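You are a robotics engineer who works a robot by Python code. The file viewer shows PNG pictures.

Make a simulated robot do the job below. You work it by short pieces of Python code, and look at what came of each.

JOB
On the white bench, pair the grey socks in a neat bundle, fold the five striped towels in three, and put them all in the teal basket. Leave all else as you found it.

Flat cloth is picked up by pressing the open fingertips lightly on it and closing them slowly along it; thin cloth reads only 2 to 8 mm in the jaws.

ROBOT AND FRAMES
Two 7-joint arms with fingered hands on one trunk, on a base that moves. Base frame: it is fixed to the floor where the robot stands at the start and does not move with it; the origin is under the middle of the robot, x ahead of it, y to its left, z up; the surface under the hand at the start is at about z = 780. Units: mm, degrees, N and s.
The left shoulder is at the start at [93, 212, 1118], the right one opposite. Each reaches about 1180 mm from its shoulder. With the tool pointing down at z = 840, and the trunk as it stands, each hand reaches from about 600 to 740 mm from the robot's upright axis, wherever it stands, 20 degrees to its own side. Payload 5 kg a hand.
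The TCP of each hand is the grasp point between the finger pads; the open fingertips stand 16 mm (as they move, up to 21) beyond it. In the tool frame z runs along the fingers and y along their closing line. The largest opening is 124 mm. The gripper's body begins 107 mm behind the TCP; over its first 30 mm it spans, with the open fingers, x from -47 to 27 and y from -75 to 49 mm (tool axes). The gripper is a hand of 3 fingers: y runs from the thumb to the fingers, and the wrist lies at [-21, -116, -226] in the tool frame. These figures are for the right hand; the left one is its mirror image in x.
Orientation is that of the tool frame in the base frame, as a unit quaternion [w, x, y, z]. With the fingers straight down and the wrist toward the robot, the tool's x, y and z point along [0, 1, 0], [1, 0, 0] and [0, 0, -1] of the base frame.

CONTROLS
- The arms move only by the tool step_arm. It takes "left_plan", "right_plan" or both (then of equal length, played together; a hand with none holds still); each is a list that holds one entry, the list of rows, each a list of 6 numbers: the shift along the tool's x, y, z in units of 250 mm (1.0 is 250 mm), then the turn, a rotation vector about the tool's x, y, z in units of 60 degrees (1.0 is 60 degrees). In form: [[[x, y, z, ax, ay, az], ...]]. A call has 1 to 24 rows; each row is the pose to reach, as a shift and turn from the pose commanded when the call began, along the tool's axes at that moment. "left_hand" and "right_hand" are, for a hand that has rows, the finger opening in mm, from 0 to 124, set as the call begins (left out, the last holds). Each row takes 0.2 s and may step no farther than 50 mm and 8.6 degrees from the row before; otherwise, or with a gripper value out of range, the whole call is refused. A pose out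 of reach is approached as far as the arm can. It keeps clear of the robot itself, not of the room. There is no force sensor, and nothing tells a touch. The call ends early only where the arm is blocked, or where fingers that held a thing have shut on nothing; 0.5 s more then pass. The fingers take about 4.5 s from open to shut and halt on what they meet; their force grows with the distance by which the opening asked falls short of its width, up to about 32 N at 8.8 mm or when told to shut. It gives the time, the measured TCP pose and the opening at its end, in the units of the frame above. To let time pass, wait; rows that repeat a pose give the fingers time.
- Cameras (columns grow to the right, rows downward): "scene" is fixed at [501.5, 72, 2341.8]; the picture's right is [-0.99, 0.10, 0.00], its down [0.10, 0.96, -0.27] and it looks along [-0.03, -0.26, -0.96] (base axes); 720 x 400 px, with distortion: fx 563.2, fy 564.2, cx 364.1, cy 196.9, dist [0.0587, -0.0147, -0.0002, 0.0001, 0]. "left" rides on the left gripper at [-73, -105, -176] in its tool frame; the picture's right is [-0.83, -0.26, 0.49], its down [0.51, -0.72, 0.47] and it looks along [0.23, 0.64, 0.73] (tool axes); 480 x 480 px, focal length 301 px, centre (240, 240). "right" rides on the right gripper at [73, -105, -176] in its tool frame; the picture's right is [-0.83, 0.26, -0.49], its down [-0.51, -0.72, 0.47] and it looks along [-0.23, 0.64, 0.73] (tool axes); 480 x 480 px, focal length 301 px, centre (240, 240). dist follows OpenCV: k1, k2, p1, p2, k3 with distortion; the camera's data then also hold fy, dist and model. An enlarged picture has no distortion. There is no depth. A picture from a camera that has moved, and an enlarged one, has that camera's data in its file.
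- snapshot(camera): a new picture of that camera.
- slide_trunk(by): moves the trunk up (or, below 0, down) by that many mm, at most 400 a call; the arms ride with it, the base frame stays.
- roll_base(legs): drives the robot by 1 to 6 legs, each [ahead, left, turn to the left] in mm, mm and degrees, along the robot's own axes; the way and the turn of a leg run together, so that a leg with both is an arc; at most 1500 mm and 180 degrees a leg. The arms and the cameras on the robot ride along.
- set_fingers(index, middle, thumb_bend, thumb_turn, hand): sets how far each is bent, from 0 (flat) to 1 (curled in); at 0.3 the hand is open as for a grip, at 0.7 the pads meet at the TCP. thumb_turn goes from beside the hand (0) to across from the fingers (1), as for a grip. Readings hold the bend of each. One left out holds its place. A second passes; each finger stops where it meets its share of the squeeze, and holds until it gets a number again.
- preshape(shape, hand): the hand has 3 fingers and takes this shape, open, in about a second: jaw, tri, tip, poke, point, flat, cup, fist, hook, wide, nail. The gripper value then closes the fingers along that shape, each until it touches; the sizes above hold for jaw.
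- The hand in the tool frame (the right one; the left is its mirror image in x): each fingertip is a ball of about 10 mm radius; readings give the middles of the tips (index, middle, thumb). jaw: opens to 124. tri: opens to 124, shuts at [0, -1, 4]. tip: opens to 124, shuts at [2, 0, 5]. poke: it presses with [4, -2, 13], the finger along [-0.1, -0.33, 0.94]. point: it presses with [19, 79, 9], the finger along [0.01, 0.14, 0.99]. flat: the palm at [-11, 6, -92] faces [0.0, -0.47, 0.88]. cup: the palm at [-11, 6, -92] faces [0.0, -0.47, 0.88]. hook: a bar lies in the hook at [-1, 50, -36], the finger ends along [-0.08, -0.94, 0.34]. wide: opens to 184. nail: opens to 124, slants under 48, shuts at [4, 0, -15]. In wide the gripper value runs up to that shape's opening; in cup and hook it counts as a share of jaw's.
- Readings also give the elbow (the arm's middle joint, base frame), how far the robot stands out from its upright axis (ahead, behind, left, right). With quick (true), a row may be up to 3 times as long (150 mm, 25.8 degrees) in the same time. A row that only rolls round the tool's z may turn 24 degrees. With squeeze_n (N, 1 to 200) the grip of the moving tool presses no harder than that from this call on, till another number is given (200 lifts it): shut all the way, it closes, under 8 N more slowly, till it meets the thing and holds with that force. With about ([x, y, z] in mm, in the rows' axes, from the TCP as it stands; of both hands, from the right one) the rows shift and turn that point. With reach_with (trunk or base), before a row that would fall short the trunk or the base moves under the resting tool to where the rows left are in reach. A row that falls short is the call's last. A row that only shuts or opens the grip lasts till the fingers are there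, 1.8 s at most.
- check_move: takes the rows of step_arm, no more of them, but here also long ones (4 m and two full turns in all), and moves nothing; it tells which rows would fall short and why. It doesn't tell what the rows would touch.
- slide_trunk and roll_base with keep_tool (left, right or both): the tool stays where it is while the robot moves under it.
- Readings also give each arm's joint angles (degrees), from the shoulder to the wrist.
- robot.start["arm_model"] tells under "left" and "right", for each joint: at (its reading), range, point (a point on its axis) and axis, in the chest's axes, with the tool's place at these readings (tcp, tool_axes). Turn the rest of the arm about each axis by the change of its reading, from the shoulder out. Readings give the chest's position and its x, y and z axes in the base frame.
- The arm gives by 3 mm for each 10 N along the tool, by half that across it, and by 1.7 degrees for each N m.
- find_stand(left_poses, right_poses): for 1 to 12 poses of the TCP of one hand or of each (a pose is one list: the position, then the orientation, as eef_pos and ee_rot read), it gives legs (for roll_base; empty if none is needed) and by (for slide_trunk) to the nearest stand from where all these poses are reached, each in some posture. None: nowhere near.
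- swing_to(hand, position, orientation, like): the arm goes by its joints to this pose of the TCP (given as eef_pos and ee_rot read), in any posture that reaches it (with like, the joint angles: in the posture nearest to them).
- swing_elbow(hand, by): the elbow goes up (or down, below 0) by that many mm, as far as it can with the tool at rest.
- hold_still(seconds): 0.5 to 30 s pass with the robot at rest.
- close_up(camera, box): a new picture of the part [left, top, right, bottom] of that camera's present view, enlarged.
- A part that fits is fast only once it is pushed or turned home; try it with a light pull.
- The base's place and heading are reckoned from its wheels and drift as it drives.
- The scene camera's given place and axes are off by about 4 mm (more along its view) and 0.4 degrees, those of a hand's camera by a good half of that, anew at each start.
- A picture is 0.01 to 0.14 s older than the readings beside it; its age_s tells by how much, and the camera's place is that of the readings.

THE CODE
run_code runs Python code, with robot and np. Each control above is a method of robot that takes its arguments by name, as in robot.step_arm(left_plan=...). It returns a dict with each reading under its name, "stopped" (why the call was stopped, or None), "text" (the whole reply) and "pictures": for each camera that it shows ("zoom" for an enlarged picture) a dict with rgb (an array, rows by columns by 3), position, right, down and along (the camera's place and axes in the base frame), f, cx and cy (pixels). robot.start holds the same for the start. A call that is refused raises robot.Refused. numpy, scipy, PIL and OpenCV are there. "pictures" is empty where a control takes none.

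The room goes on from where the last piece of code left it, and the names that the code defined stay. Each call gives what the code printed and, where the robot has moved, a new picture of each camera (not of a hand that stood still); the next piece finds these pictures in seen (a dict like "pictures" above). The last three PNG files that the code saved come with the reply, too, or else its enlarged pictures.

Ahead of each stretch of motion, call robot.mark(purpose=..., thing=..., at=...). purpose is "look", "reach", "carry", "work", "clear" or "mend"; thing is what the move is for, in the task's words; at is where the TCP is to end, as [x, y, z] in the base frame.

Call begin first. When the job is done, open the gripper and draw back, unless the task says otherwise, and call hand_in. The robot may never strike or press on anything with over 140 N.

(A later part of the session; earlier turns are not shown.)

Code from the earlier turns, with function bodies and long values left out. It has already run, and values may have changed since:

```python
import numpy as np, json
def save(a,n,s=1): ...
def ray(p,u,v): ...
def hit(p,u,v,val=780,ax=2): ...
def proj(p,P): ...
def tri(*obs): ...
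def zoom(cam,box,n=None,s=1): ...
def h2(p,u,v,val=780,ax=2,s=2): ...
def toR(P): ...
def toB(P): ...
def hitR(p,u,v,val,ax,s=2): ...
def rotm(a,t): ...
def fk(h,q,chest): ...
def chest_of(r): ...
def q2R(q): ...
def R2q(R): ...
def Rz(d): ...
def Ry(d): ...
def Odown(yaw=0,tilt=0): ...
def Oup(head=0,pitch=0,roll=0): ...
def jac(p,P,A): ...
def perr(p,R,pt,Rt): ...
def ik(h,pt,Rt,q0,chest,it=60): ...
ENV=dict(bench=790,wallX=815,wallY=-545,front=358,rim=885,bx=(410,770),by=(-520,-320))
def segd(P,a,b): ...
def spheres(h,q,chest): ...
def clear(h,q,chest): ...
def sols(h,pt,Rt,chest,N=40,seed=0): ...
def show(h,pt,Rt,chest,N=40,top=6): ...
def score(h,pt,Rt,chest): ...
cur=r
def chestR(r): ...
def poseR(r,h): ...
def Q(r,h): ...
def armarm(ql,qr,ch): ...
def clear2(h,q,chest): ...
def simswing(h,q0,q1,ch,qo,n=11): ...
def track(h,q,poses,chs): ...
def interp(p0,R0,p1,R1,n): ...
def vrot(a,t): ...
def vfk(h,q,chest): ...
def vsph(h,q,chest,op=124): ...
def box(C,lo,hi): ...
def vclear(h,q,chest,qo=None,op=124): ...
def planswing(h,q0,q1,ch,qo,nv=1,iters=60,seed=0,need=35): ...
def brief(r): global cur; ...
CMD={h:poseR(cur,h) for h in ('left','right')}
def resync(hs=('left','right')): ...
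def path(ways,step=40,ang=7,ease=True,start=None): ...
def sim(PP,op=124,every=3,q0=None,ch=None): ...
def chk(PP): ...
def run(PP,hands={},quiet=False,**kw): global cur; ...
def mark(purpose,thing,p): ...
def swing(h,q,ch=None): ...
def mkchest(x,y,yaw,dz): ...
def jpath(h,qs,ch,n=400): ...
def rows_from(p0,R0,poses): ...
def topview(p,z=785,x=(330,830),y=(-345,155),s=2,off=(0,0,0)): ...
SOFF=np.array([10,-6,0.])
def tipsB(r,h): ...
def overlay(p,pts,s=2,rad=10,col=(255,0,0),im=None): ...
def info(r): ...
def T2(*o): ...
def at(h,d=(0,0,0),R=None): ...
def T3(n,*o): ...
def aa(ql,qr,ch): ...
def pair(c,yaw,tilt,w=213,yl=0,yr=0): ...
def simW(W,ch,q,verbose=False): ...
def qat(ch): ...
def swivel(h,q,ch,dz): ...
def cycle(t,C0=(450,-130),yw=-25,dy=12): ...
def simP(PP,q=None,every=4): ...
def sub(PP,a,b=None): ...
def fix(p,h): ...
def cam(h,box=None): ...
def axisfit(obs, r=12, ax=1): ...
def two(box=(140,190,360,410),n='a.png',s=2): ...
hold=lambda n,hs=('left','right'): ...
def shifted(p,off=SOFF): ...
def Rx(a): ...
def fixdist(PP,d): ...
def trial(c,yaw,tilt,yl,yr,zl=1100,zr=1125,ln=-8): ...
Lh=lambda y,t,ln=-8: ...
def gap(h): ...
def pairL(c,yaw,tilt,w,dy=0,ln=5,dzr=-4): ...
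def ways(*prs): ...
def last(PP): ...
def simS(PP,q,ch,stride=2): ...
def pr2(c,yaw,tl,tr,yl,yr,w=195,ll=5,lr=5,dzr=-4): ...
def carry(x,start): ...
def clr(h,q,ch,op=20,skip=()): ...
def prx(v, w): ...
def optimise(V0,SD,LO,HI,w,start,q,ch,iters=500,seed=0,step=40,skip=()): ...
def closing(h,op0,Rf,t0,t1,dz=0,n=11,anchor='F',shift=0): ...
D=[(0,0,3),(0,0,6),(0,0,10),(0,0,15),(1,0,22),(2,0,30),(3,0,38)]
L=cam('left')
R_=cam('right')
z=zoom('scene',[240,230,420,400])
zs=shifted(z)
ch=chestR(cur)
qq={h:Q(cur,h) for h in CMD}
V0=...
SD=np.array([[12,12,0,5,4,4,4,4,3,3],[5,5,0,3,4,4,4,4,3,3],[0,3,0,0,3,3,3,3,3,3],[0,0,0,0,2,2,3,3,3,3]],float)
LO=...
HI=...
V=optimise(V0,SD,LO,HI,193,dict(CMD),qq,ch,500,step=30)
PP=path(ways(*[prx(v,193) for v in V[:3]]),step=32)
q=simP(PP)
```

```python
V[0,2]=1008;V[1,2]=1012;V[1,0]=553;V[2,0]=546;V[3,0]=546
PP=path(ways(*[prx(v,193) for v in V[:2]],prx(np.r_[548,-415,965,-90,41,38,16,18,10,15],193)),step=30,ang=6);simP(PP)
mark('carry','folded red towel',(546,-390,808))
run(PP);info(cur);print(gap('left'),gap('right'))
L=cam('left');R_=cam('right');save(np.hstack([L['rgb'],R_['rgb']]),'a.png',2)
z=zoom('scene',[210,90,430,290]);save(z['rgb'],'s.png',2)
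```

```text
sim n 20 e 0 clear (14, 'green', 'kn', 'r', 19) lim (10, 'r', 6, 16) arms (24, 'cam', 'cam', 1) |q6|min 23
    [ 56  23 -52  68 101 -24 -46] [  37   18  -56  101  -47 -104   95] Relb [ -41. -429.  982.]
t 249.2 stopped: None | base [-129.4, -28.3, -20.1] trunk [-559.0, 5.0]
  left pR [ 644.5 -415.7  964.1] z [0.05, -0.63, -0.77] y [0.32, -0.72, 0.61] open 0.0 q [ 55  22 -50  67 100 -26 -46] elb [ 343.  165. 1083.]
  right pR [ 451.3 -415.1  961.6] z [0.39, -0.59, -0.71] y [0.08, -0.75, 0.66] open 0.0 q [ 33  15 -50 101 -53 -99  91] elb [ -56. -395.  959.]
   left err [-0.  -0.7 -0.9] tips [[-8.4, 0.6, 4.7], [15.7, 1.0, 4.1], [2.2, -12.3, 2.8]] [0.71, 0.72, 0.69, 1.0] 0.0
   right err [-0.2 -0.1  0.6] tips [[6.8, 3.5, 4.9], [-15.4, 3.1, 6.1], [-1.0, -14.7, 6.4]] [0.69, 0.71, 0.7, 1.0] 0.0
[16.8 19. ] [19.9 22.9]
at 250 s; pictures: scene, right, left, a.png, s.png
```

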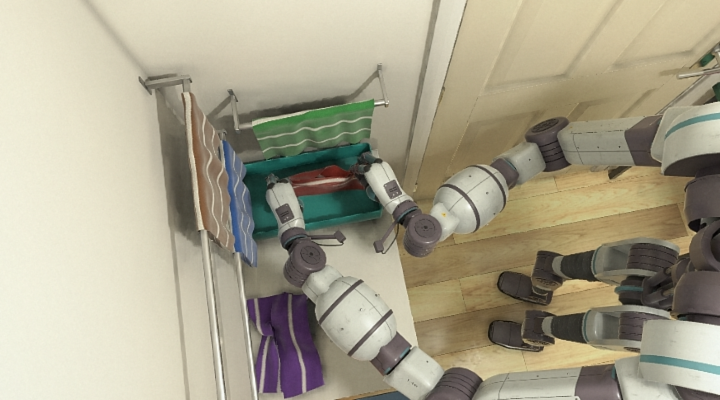

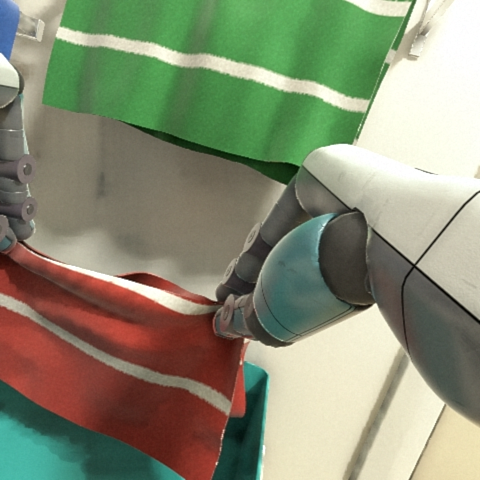

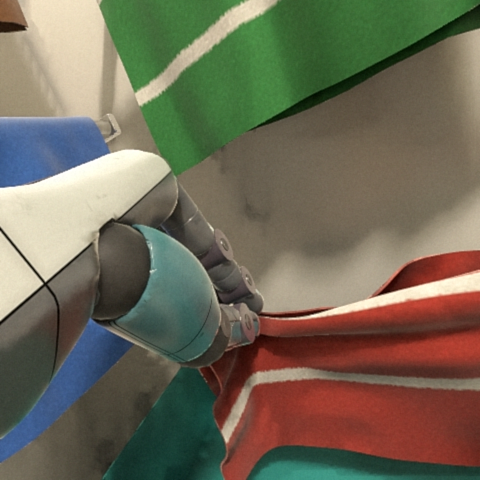

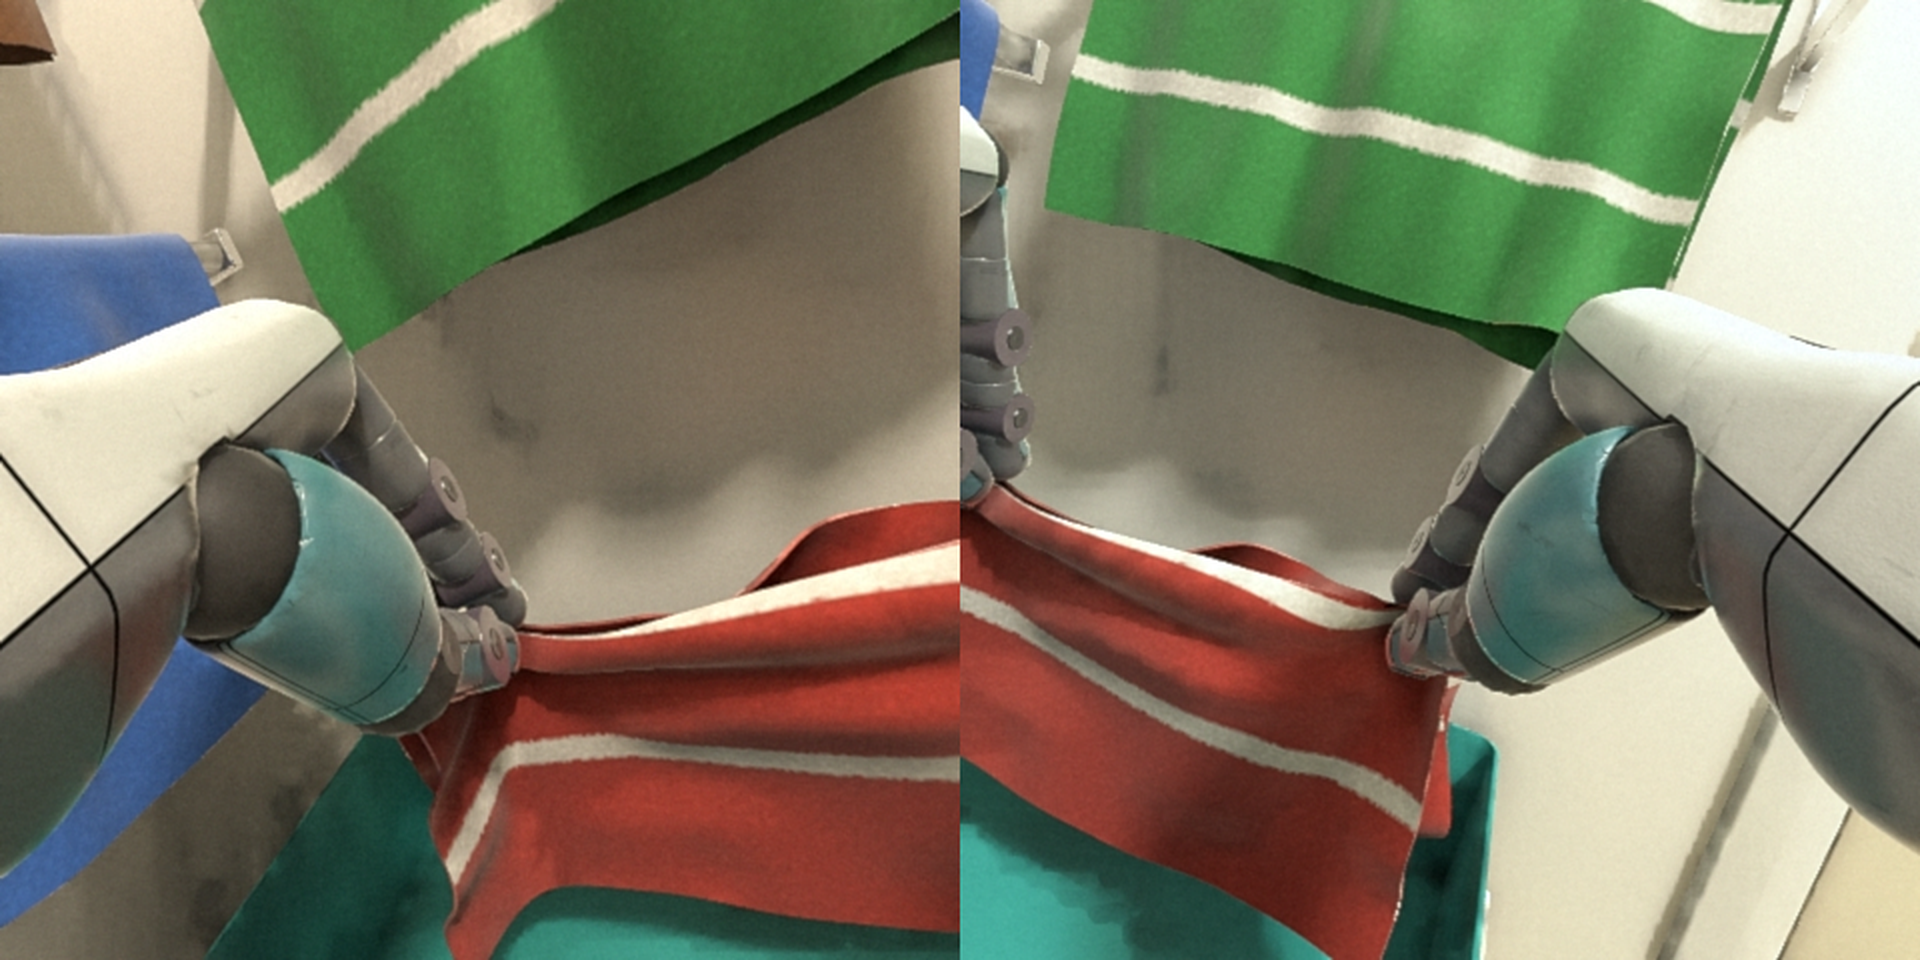

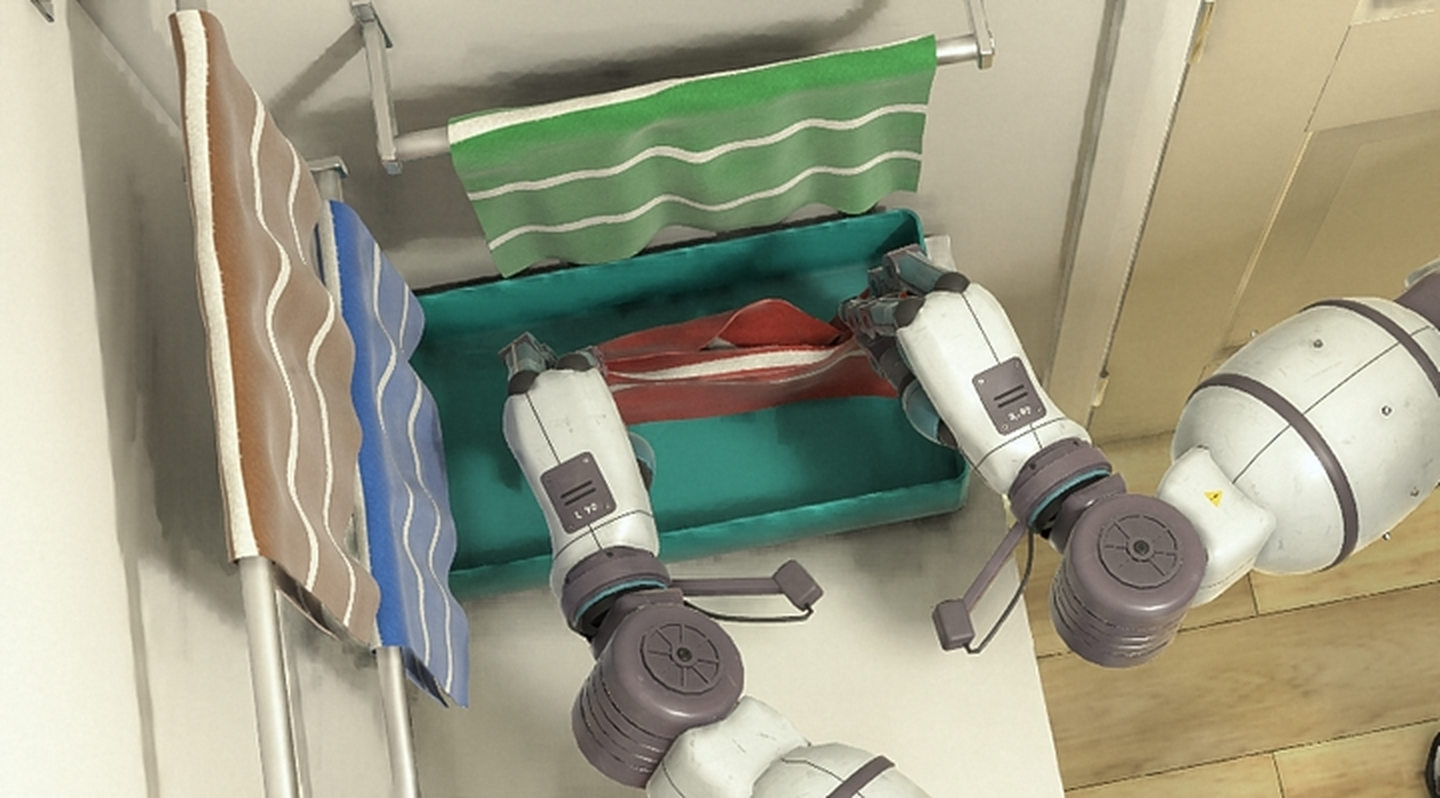

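```python
ch=chestR(cur);qq={h:Q(cur,h) for h in CMD}
def prx(v,w,dzr=-7): return pr2(v[:3],v[3],v[4],v[5],v[6],v[7],w,v[8],v[9],dzr)
V0=np.array([[546,-445,922,-90,44,45,18,18,9,10],[546,-490,914,-90,44,46,18,18,8,8],[546,-455,893,-90,30,33,18,16,6,5],[546,-418,853,-90,12,16,17,13,3,0],[546,-390,814,-90,-6,-2,16,11,0,-3]],float)
SD=np.array([[0,3,0,0,3,3,3,3,3,3],[0,0,0,0,3,3,3,3,3,3],[0,0,0,0,3,3,3,3,3,3],[0,0,0,0,3,3,3,3,3,3],[0,0,0,0,2,2,3,3,3,3]],float)
LO=V0-np.array([0,10,0,0,12,12,12,12,12,12]);HI=V0+np.array([0,10,0,0,12,12,5,5,8,8])
VL=optimise(V0,SD,LO,HI,193,dict(CMD),qq,ch,400,step=20);print(VL)
PP=path(ways(*[prx(v,193) for v in VL]),step=18,ang=6);q=simP(PP)
print(hitR(R_,1495-960,745,872,2),hitR(R_,1480-960,940,872,2),hitR(L,360,738,878,2),hitR(L,212,945,878,2))
```

```text
21 [24. 15. 26.  0.] [ 75.  11. -86.  46.  74. -46. -10.] [  33.    7.  -31.   88.  -12. -100.   74.]
[[ 546. -437.  922.  -90.   45.   50.   13.   21.    3.   15.]
 [ 546. -490.  914.  -90.   53.   45.   16.   19.    8.    9.]
 [ 546. -455.  893.  -90.   32.   35.   18.   15.    8.   10.]
 [ 546. -418.  853.  -90.   10.   11.   18.   14.    5.    1.]
 [ 546. -390.  814.  -90.  -11.   -6.   20.   16.   -5.   -1.]]
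sim n 20 e 0 clear (19, 'green', 'kn', 'l', 0) lim (15, 'r', 6, 14) arms (28, 'cam', 'cam', 18) |q6|min 23
    [ 74  11 -84  46  72 -47 -10] [  33    8  -31   88  -12 -100   74] Relb [ -24. -351.  956.]
[ 405.9 -496.6  872. ] [ 401.6 -384.6  872. ] [ 781.2 -461.   878. ] [ 781.2 -350.1  878. ]
at 250 s; pictures: none, as the robot has not moved
```

```python
VL[1,1]=-487;VL[4,4]=-8;VL[4,5]=-4;VL[4,6]=17;VL[4,7]=14;VL[4,8]=-1
PP=path(ways(*[prx(v,193) for v in VL]),step=18,ang=6);q=simP(PP)
k=int(np.argmin([abs(p[0][2]-872) for p in PP['left']]))+1;print(k,PP['left'][k-1][0])
run(sub(PP,0,k));info(cur)
L=cam('left');R_=cam('right');save(np.hstack([L['rgb'],R_['rgb']]),'a.png',2)
z=zoom('scene',[230,120,410,260]);save(topview(z,z=790,x=(370,800),y=(-570,-290),s=2.5,off=SOFF),'t.png',1)
```

```text
sim n 19 e 0 clear (19, 'green', 'kn', 'l', 0) lim (14, 'r', 6, 15) arms (26, 'cam', 'cam', 18) |q6|min 24
    [ 73  10 -81  43  79 -47 -20] [  33    7  -32   88  -14 -101   76] Relb [ -23. -346.  955.]
13 [ 642.5 -434.9  873.1]
t 253.6 stopped: None | base [-129.4, -28.4, -20.1] trunk [-559.0, 5.0]
  left pR [ 642.6 -435.8  871.7] z [0.0, -0.32, -0.95] y [0.33, -0.89, 0.3] open 0.0 q [ 65  17 -67  55  86 -30 -27] elb [ 372.  102. 1134.]
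  right pR [ 449.1 -435.8  866.1] z [0.18, -0.36, -0.92] y [0.19, -0.9, 0.39] open 0.0 q [ 32  13 -42  94 -35 -98  85] elb [ -51. -384.  956.]
   left err [ 0.1 -0.9 -1.4] tips [[-8.4, 0.6, 4.7], [15.5, 1.8, 3.7], [2.2, -12.3, 2.8]] [0.71, 0.72, 0.69, 1.0] 0.0
   right err [-0.4 -0.9 -0. ] tips [[6.8, 3.5, 4.9], [-15.4, 3.1, 6.1], [-1.0, -14.7, 6.4]] [0.69, 0.71, 0.7, 1.0] 0.0
at 254 s; pictures: scene, right, left, a.png, t.png
```

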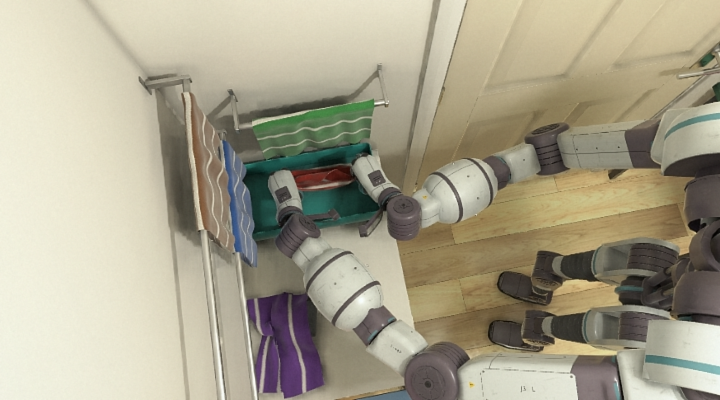

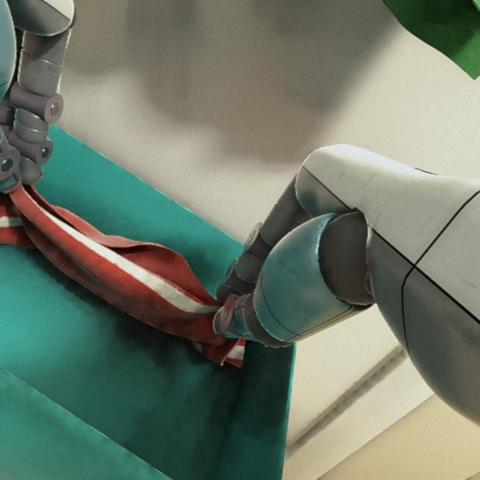

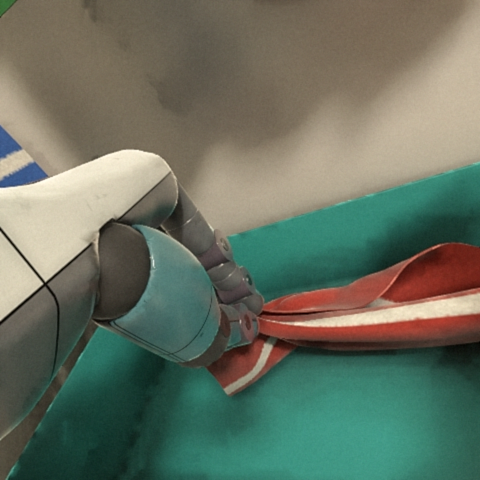

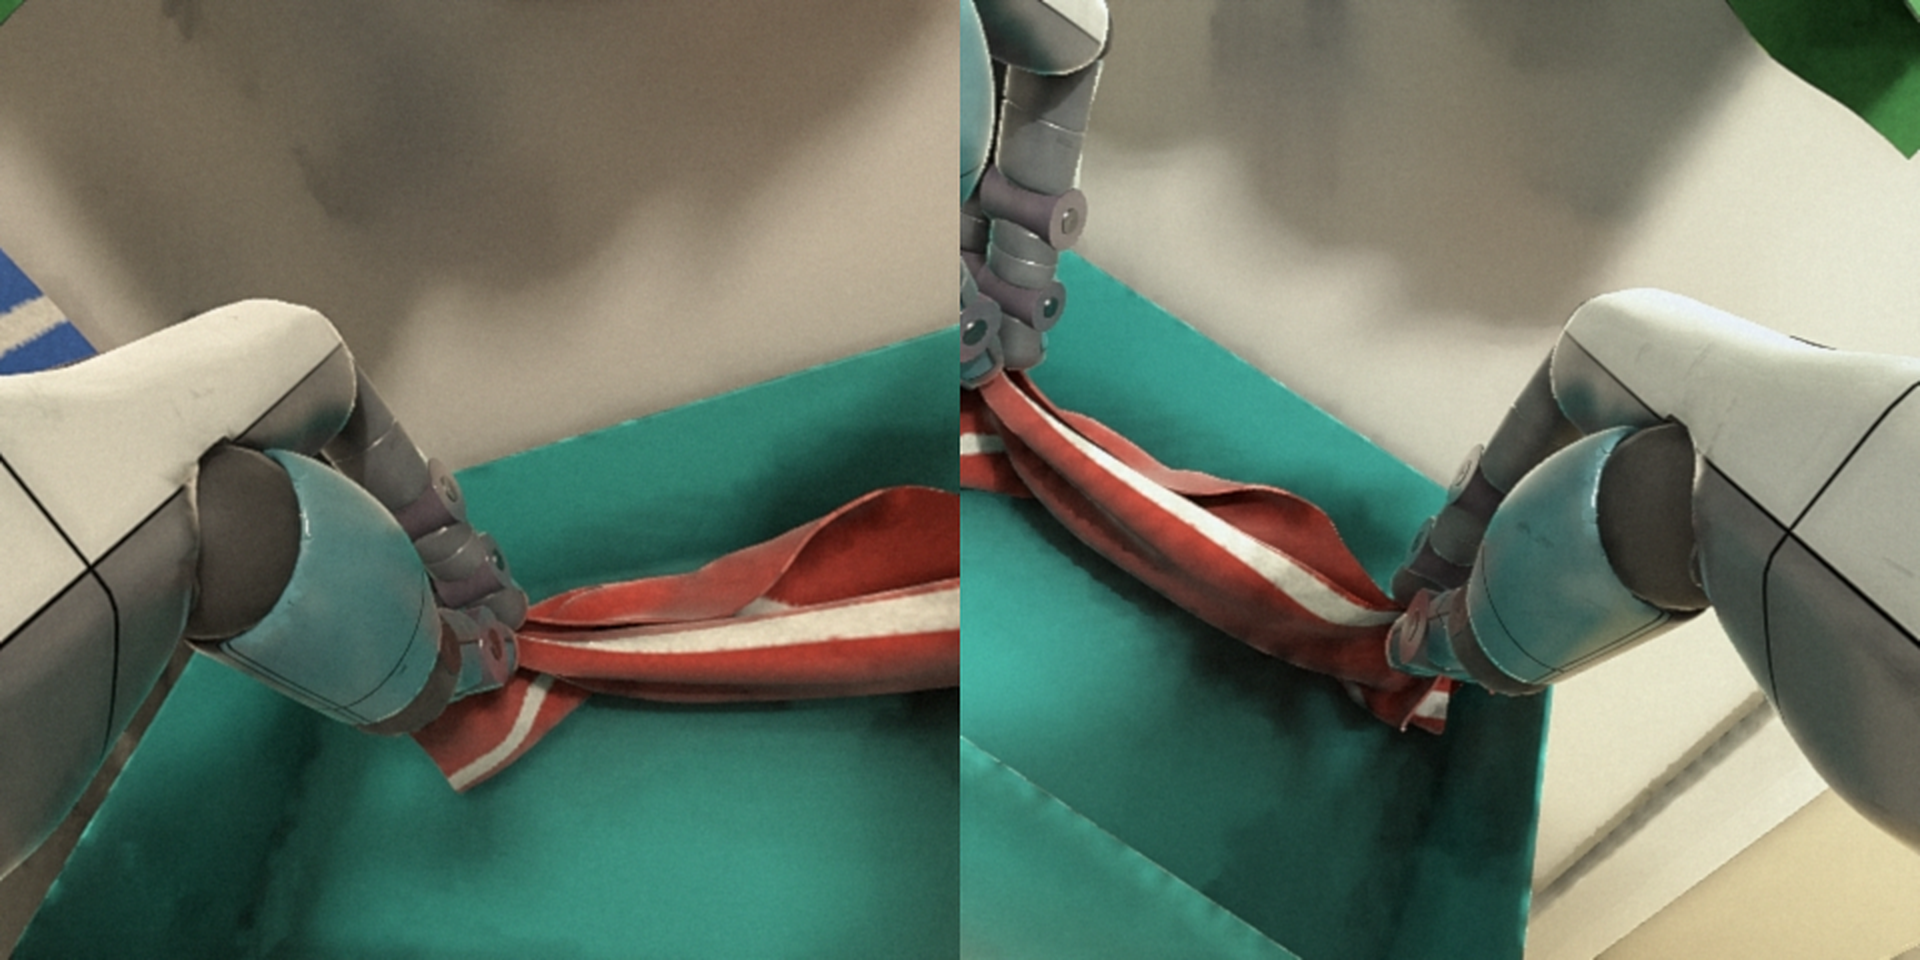

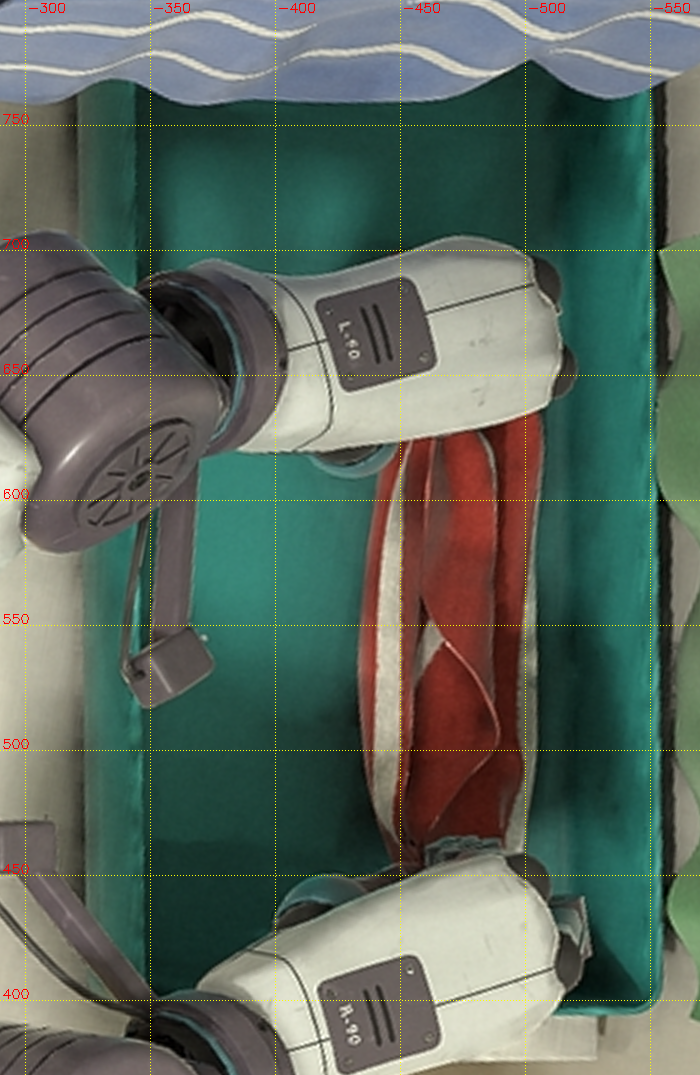

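```python
run(sub(PP,k));info(cur)
L=cam('left');R_=cam('right');save(np.hstack([L['rgb'],R_['rgb']]),'a.png',2)
z=zoom('scene',[230,120,410,260]);save(topview(z,z=795,x=(370,800),y=(-570,-290),s=2.5,off=SOFF),'t.png',1)
```

```text
t 256.1 stopped: None | base [-129.4, -28.4, -20.1] trunk [-559.0, 5.0]
  left pR [ 641.9 -391.   813.4] z [-0.02, 0.13, -0.99] y [0.29, -0.95, -0.13] open 0.0 q [ 72  10 -78  43  76 -48 -21] elb [ 377.   36. 1172.]
  right pR [ 449.5 -390.8  807.2] z [-0.03, 0.06, -1.0] y [0.24, -0.97, -0.07] open 0.0 q [  33    7  -32   88  -14 -101   76] elb [ -22. -349.  955.]
   left err [-0.6 -1.  -0.6] tips [[-8.4, 0.6, 4.7], [15.5, 1.8, 3.7], [2.2, -12.3, 2.8]] [0.71, 0.72, 0.69, 1.0] 0.0
   right err [ 0.  -0.8  0.2] tips [[6.8, 3.5, 4.9], [-15.4, 3.1, 6.1], [-1.0, -14.7, 6.4]] [0.69, 0.71, 0.7, 1.0] 0.0
at 256 s; pictures: scene, right, left, a.png, t.png
```

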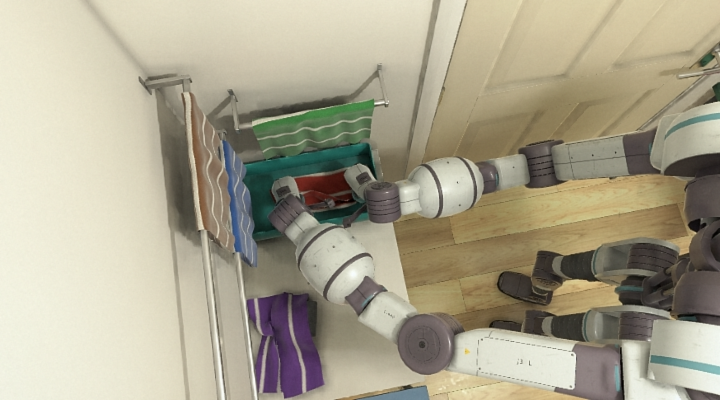

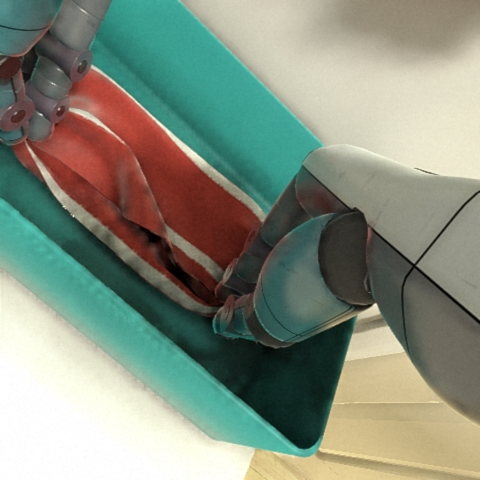

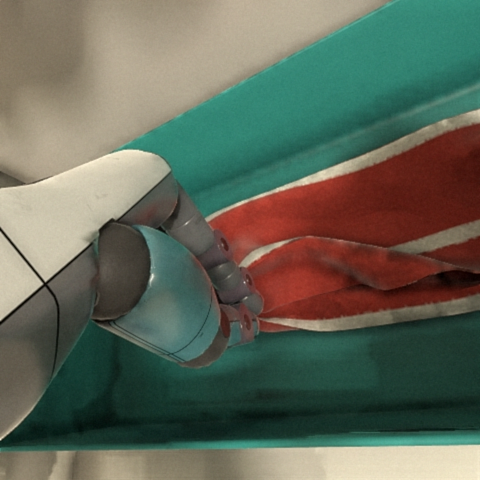

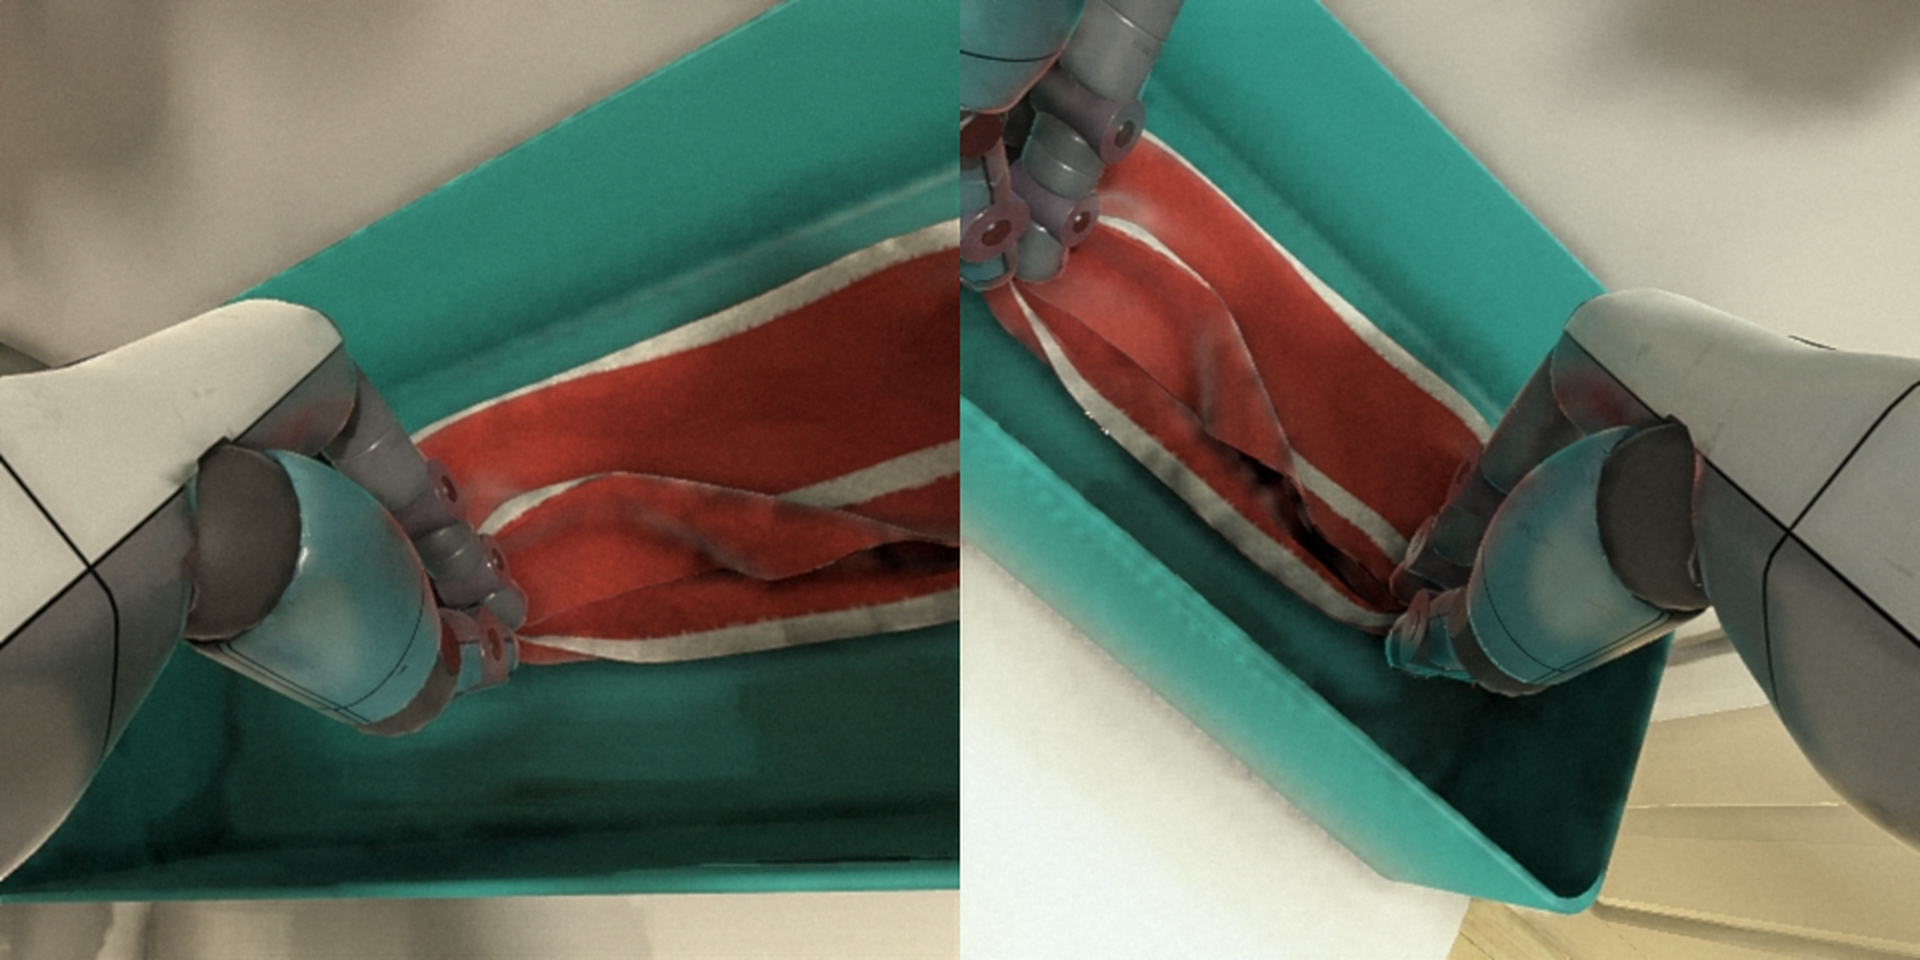

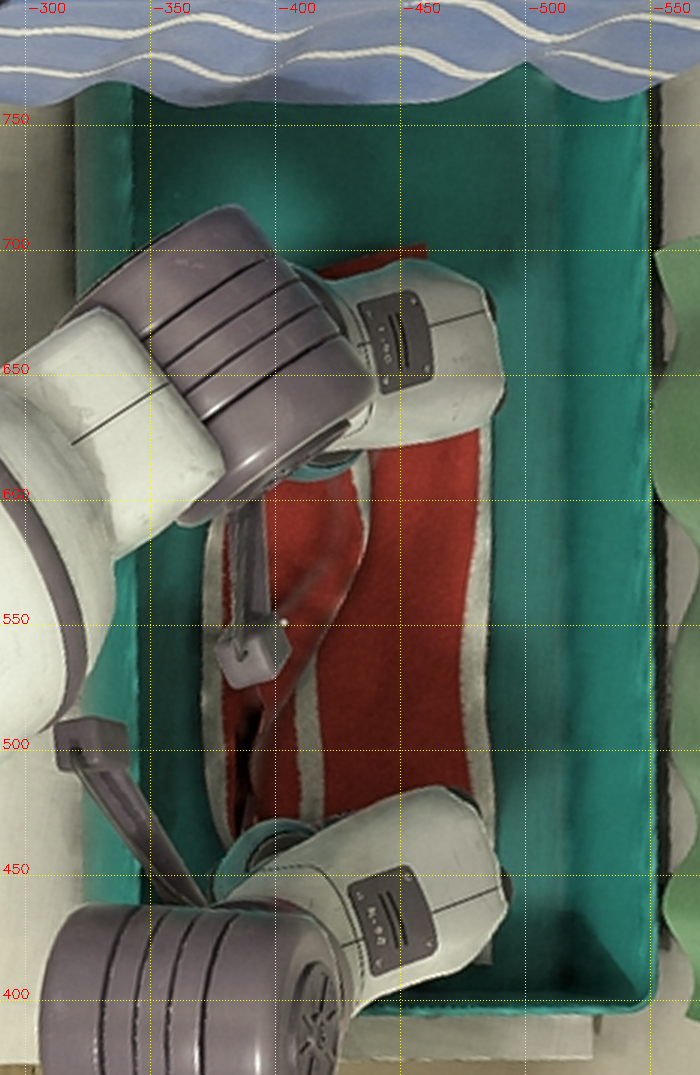

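```python
D=[(0,1,0),(0,3,0),(0,5,1),(0,6,4),(0,5,10),(0,2,20)]
P1={h:[at(h,d) for d in D] for h in CMD}
W=ways(prx([546,-392,880,-90,4,8,17,14,2,2],200),prx([548,-380,935,-86,16,22,15,14,4,8],205),prx([575,-230,950,-45,14,24,6,4,3,5],215),(((625,62,880),Odown(-6,4)),((612,-160,885),Odown(-6,8))))
P2=path(W,step=38,ang=7,start=last(P1));PP={h:P1[h]+P2[h] for h in P1};q=simP(PP)
```

```text
sim n 25 e 0 clear (18, 'basket', 'h4', 'r', 1) lim (11, 'r', 6, 7) arms (26, 'cam', 'cam', 0) |q6|min 34
    [ 45  62 -58 107  24 -62  72] [ 50   7 -58  83  10 -66  41] Relb [  81. -379. 1033.]
at 256 s; pictures: none, as the robot has not moved
```

```python
mark('clear','folded red towel',(546,-392,880))
run(sub(PP,0,9),hands={'left':30,'right':30},quiet=True)
mark('reach','purple striped towel, hem corners',(618,-49,882))
run(sub(PP,9),hands={'left':44,'right':44})
L=cam('left');R_=cam('right');save(np.hstack([L['rgb'],R_['rgb']]),'a.png',2)
z=zoom('scene',[230,120,410,260]);save(topview(z,z=795,x=(370,800),y=(-570,-290),s=2.5,off=SOFF),'t.png',1)
```

```text
t 263.4 stopped: None | base [-129.4, -28.3, -20.1] trunk [-559.0, 5.0]
  left pR [625.3  61.4 879.5] z [0.07, -0.01, -1.0] y [0.99, -0.11, 0.07] open 40.3 q [ 44  62 -57 107  24 -62  71] elb [ 281.  473. 1183.]
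  right pR [ 612.6 -160.6  885.5] z [0.14, -0.02, -0.99] y [0.99, -0.1, 0.14] open 43.6 q [ 50   7 -57  83  10 -66  41] elb [  81. -377. 1033.]
at 263 s; pictures: scene, right, left, a.png, t.png
```

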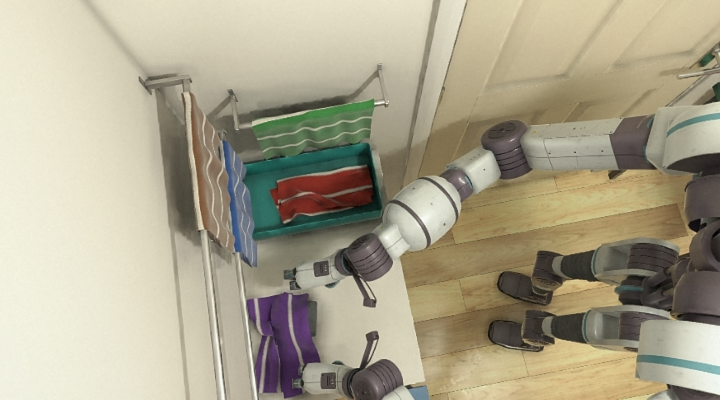

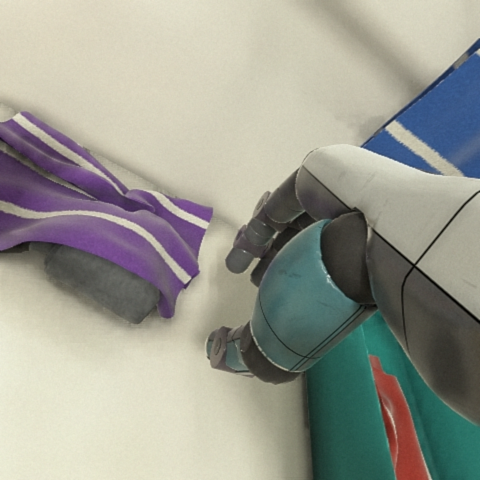

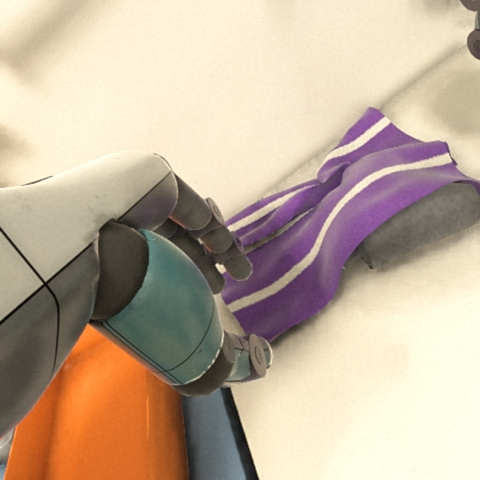

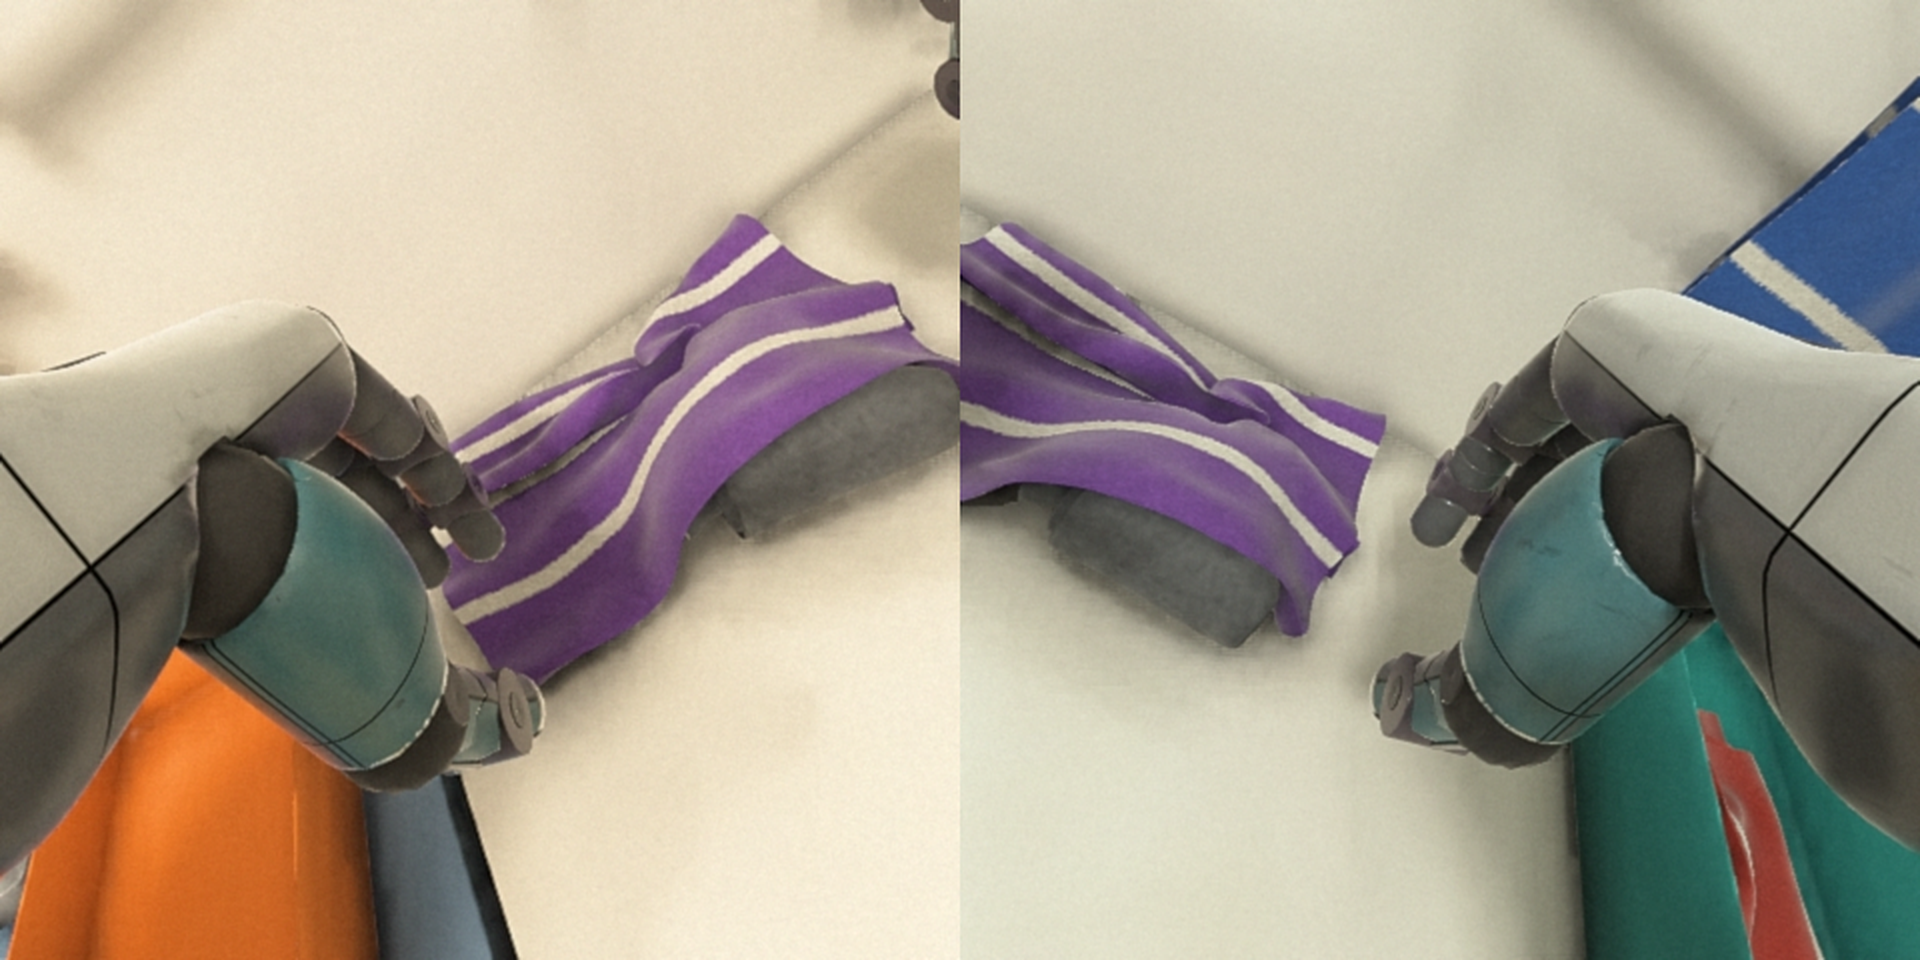

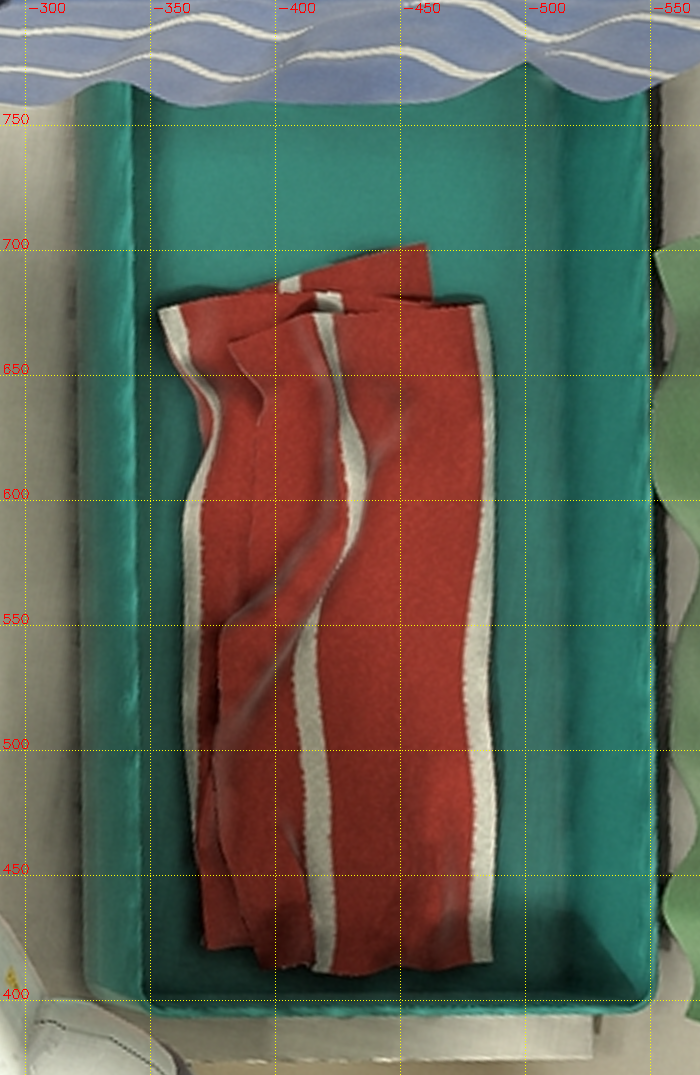

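```python
b=cam('right',[110,220,230,340]);a=cam('left',[370,110,480,220]);save(np.hstack([a['rgb'],b['rgb']]),'a.png',2)
z=zoom('scene',[245,280,335,400]);save(topview(z,z=800,x=(600,800),y=(-200,110),s=4,off=SOFF),'t.png',1)
a2=cam('left',[200,240,380,380]);save(a2['rgb'],'b.png',2)
```

```text
at 263 s; pictures: a.png, t.png, b.png
```

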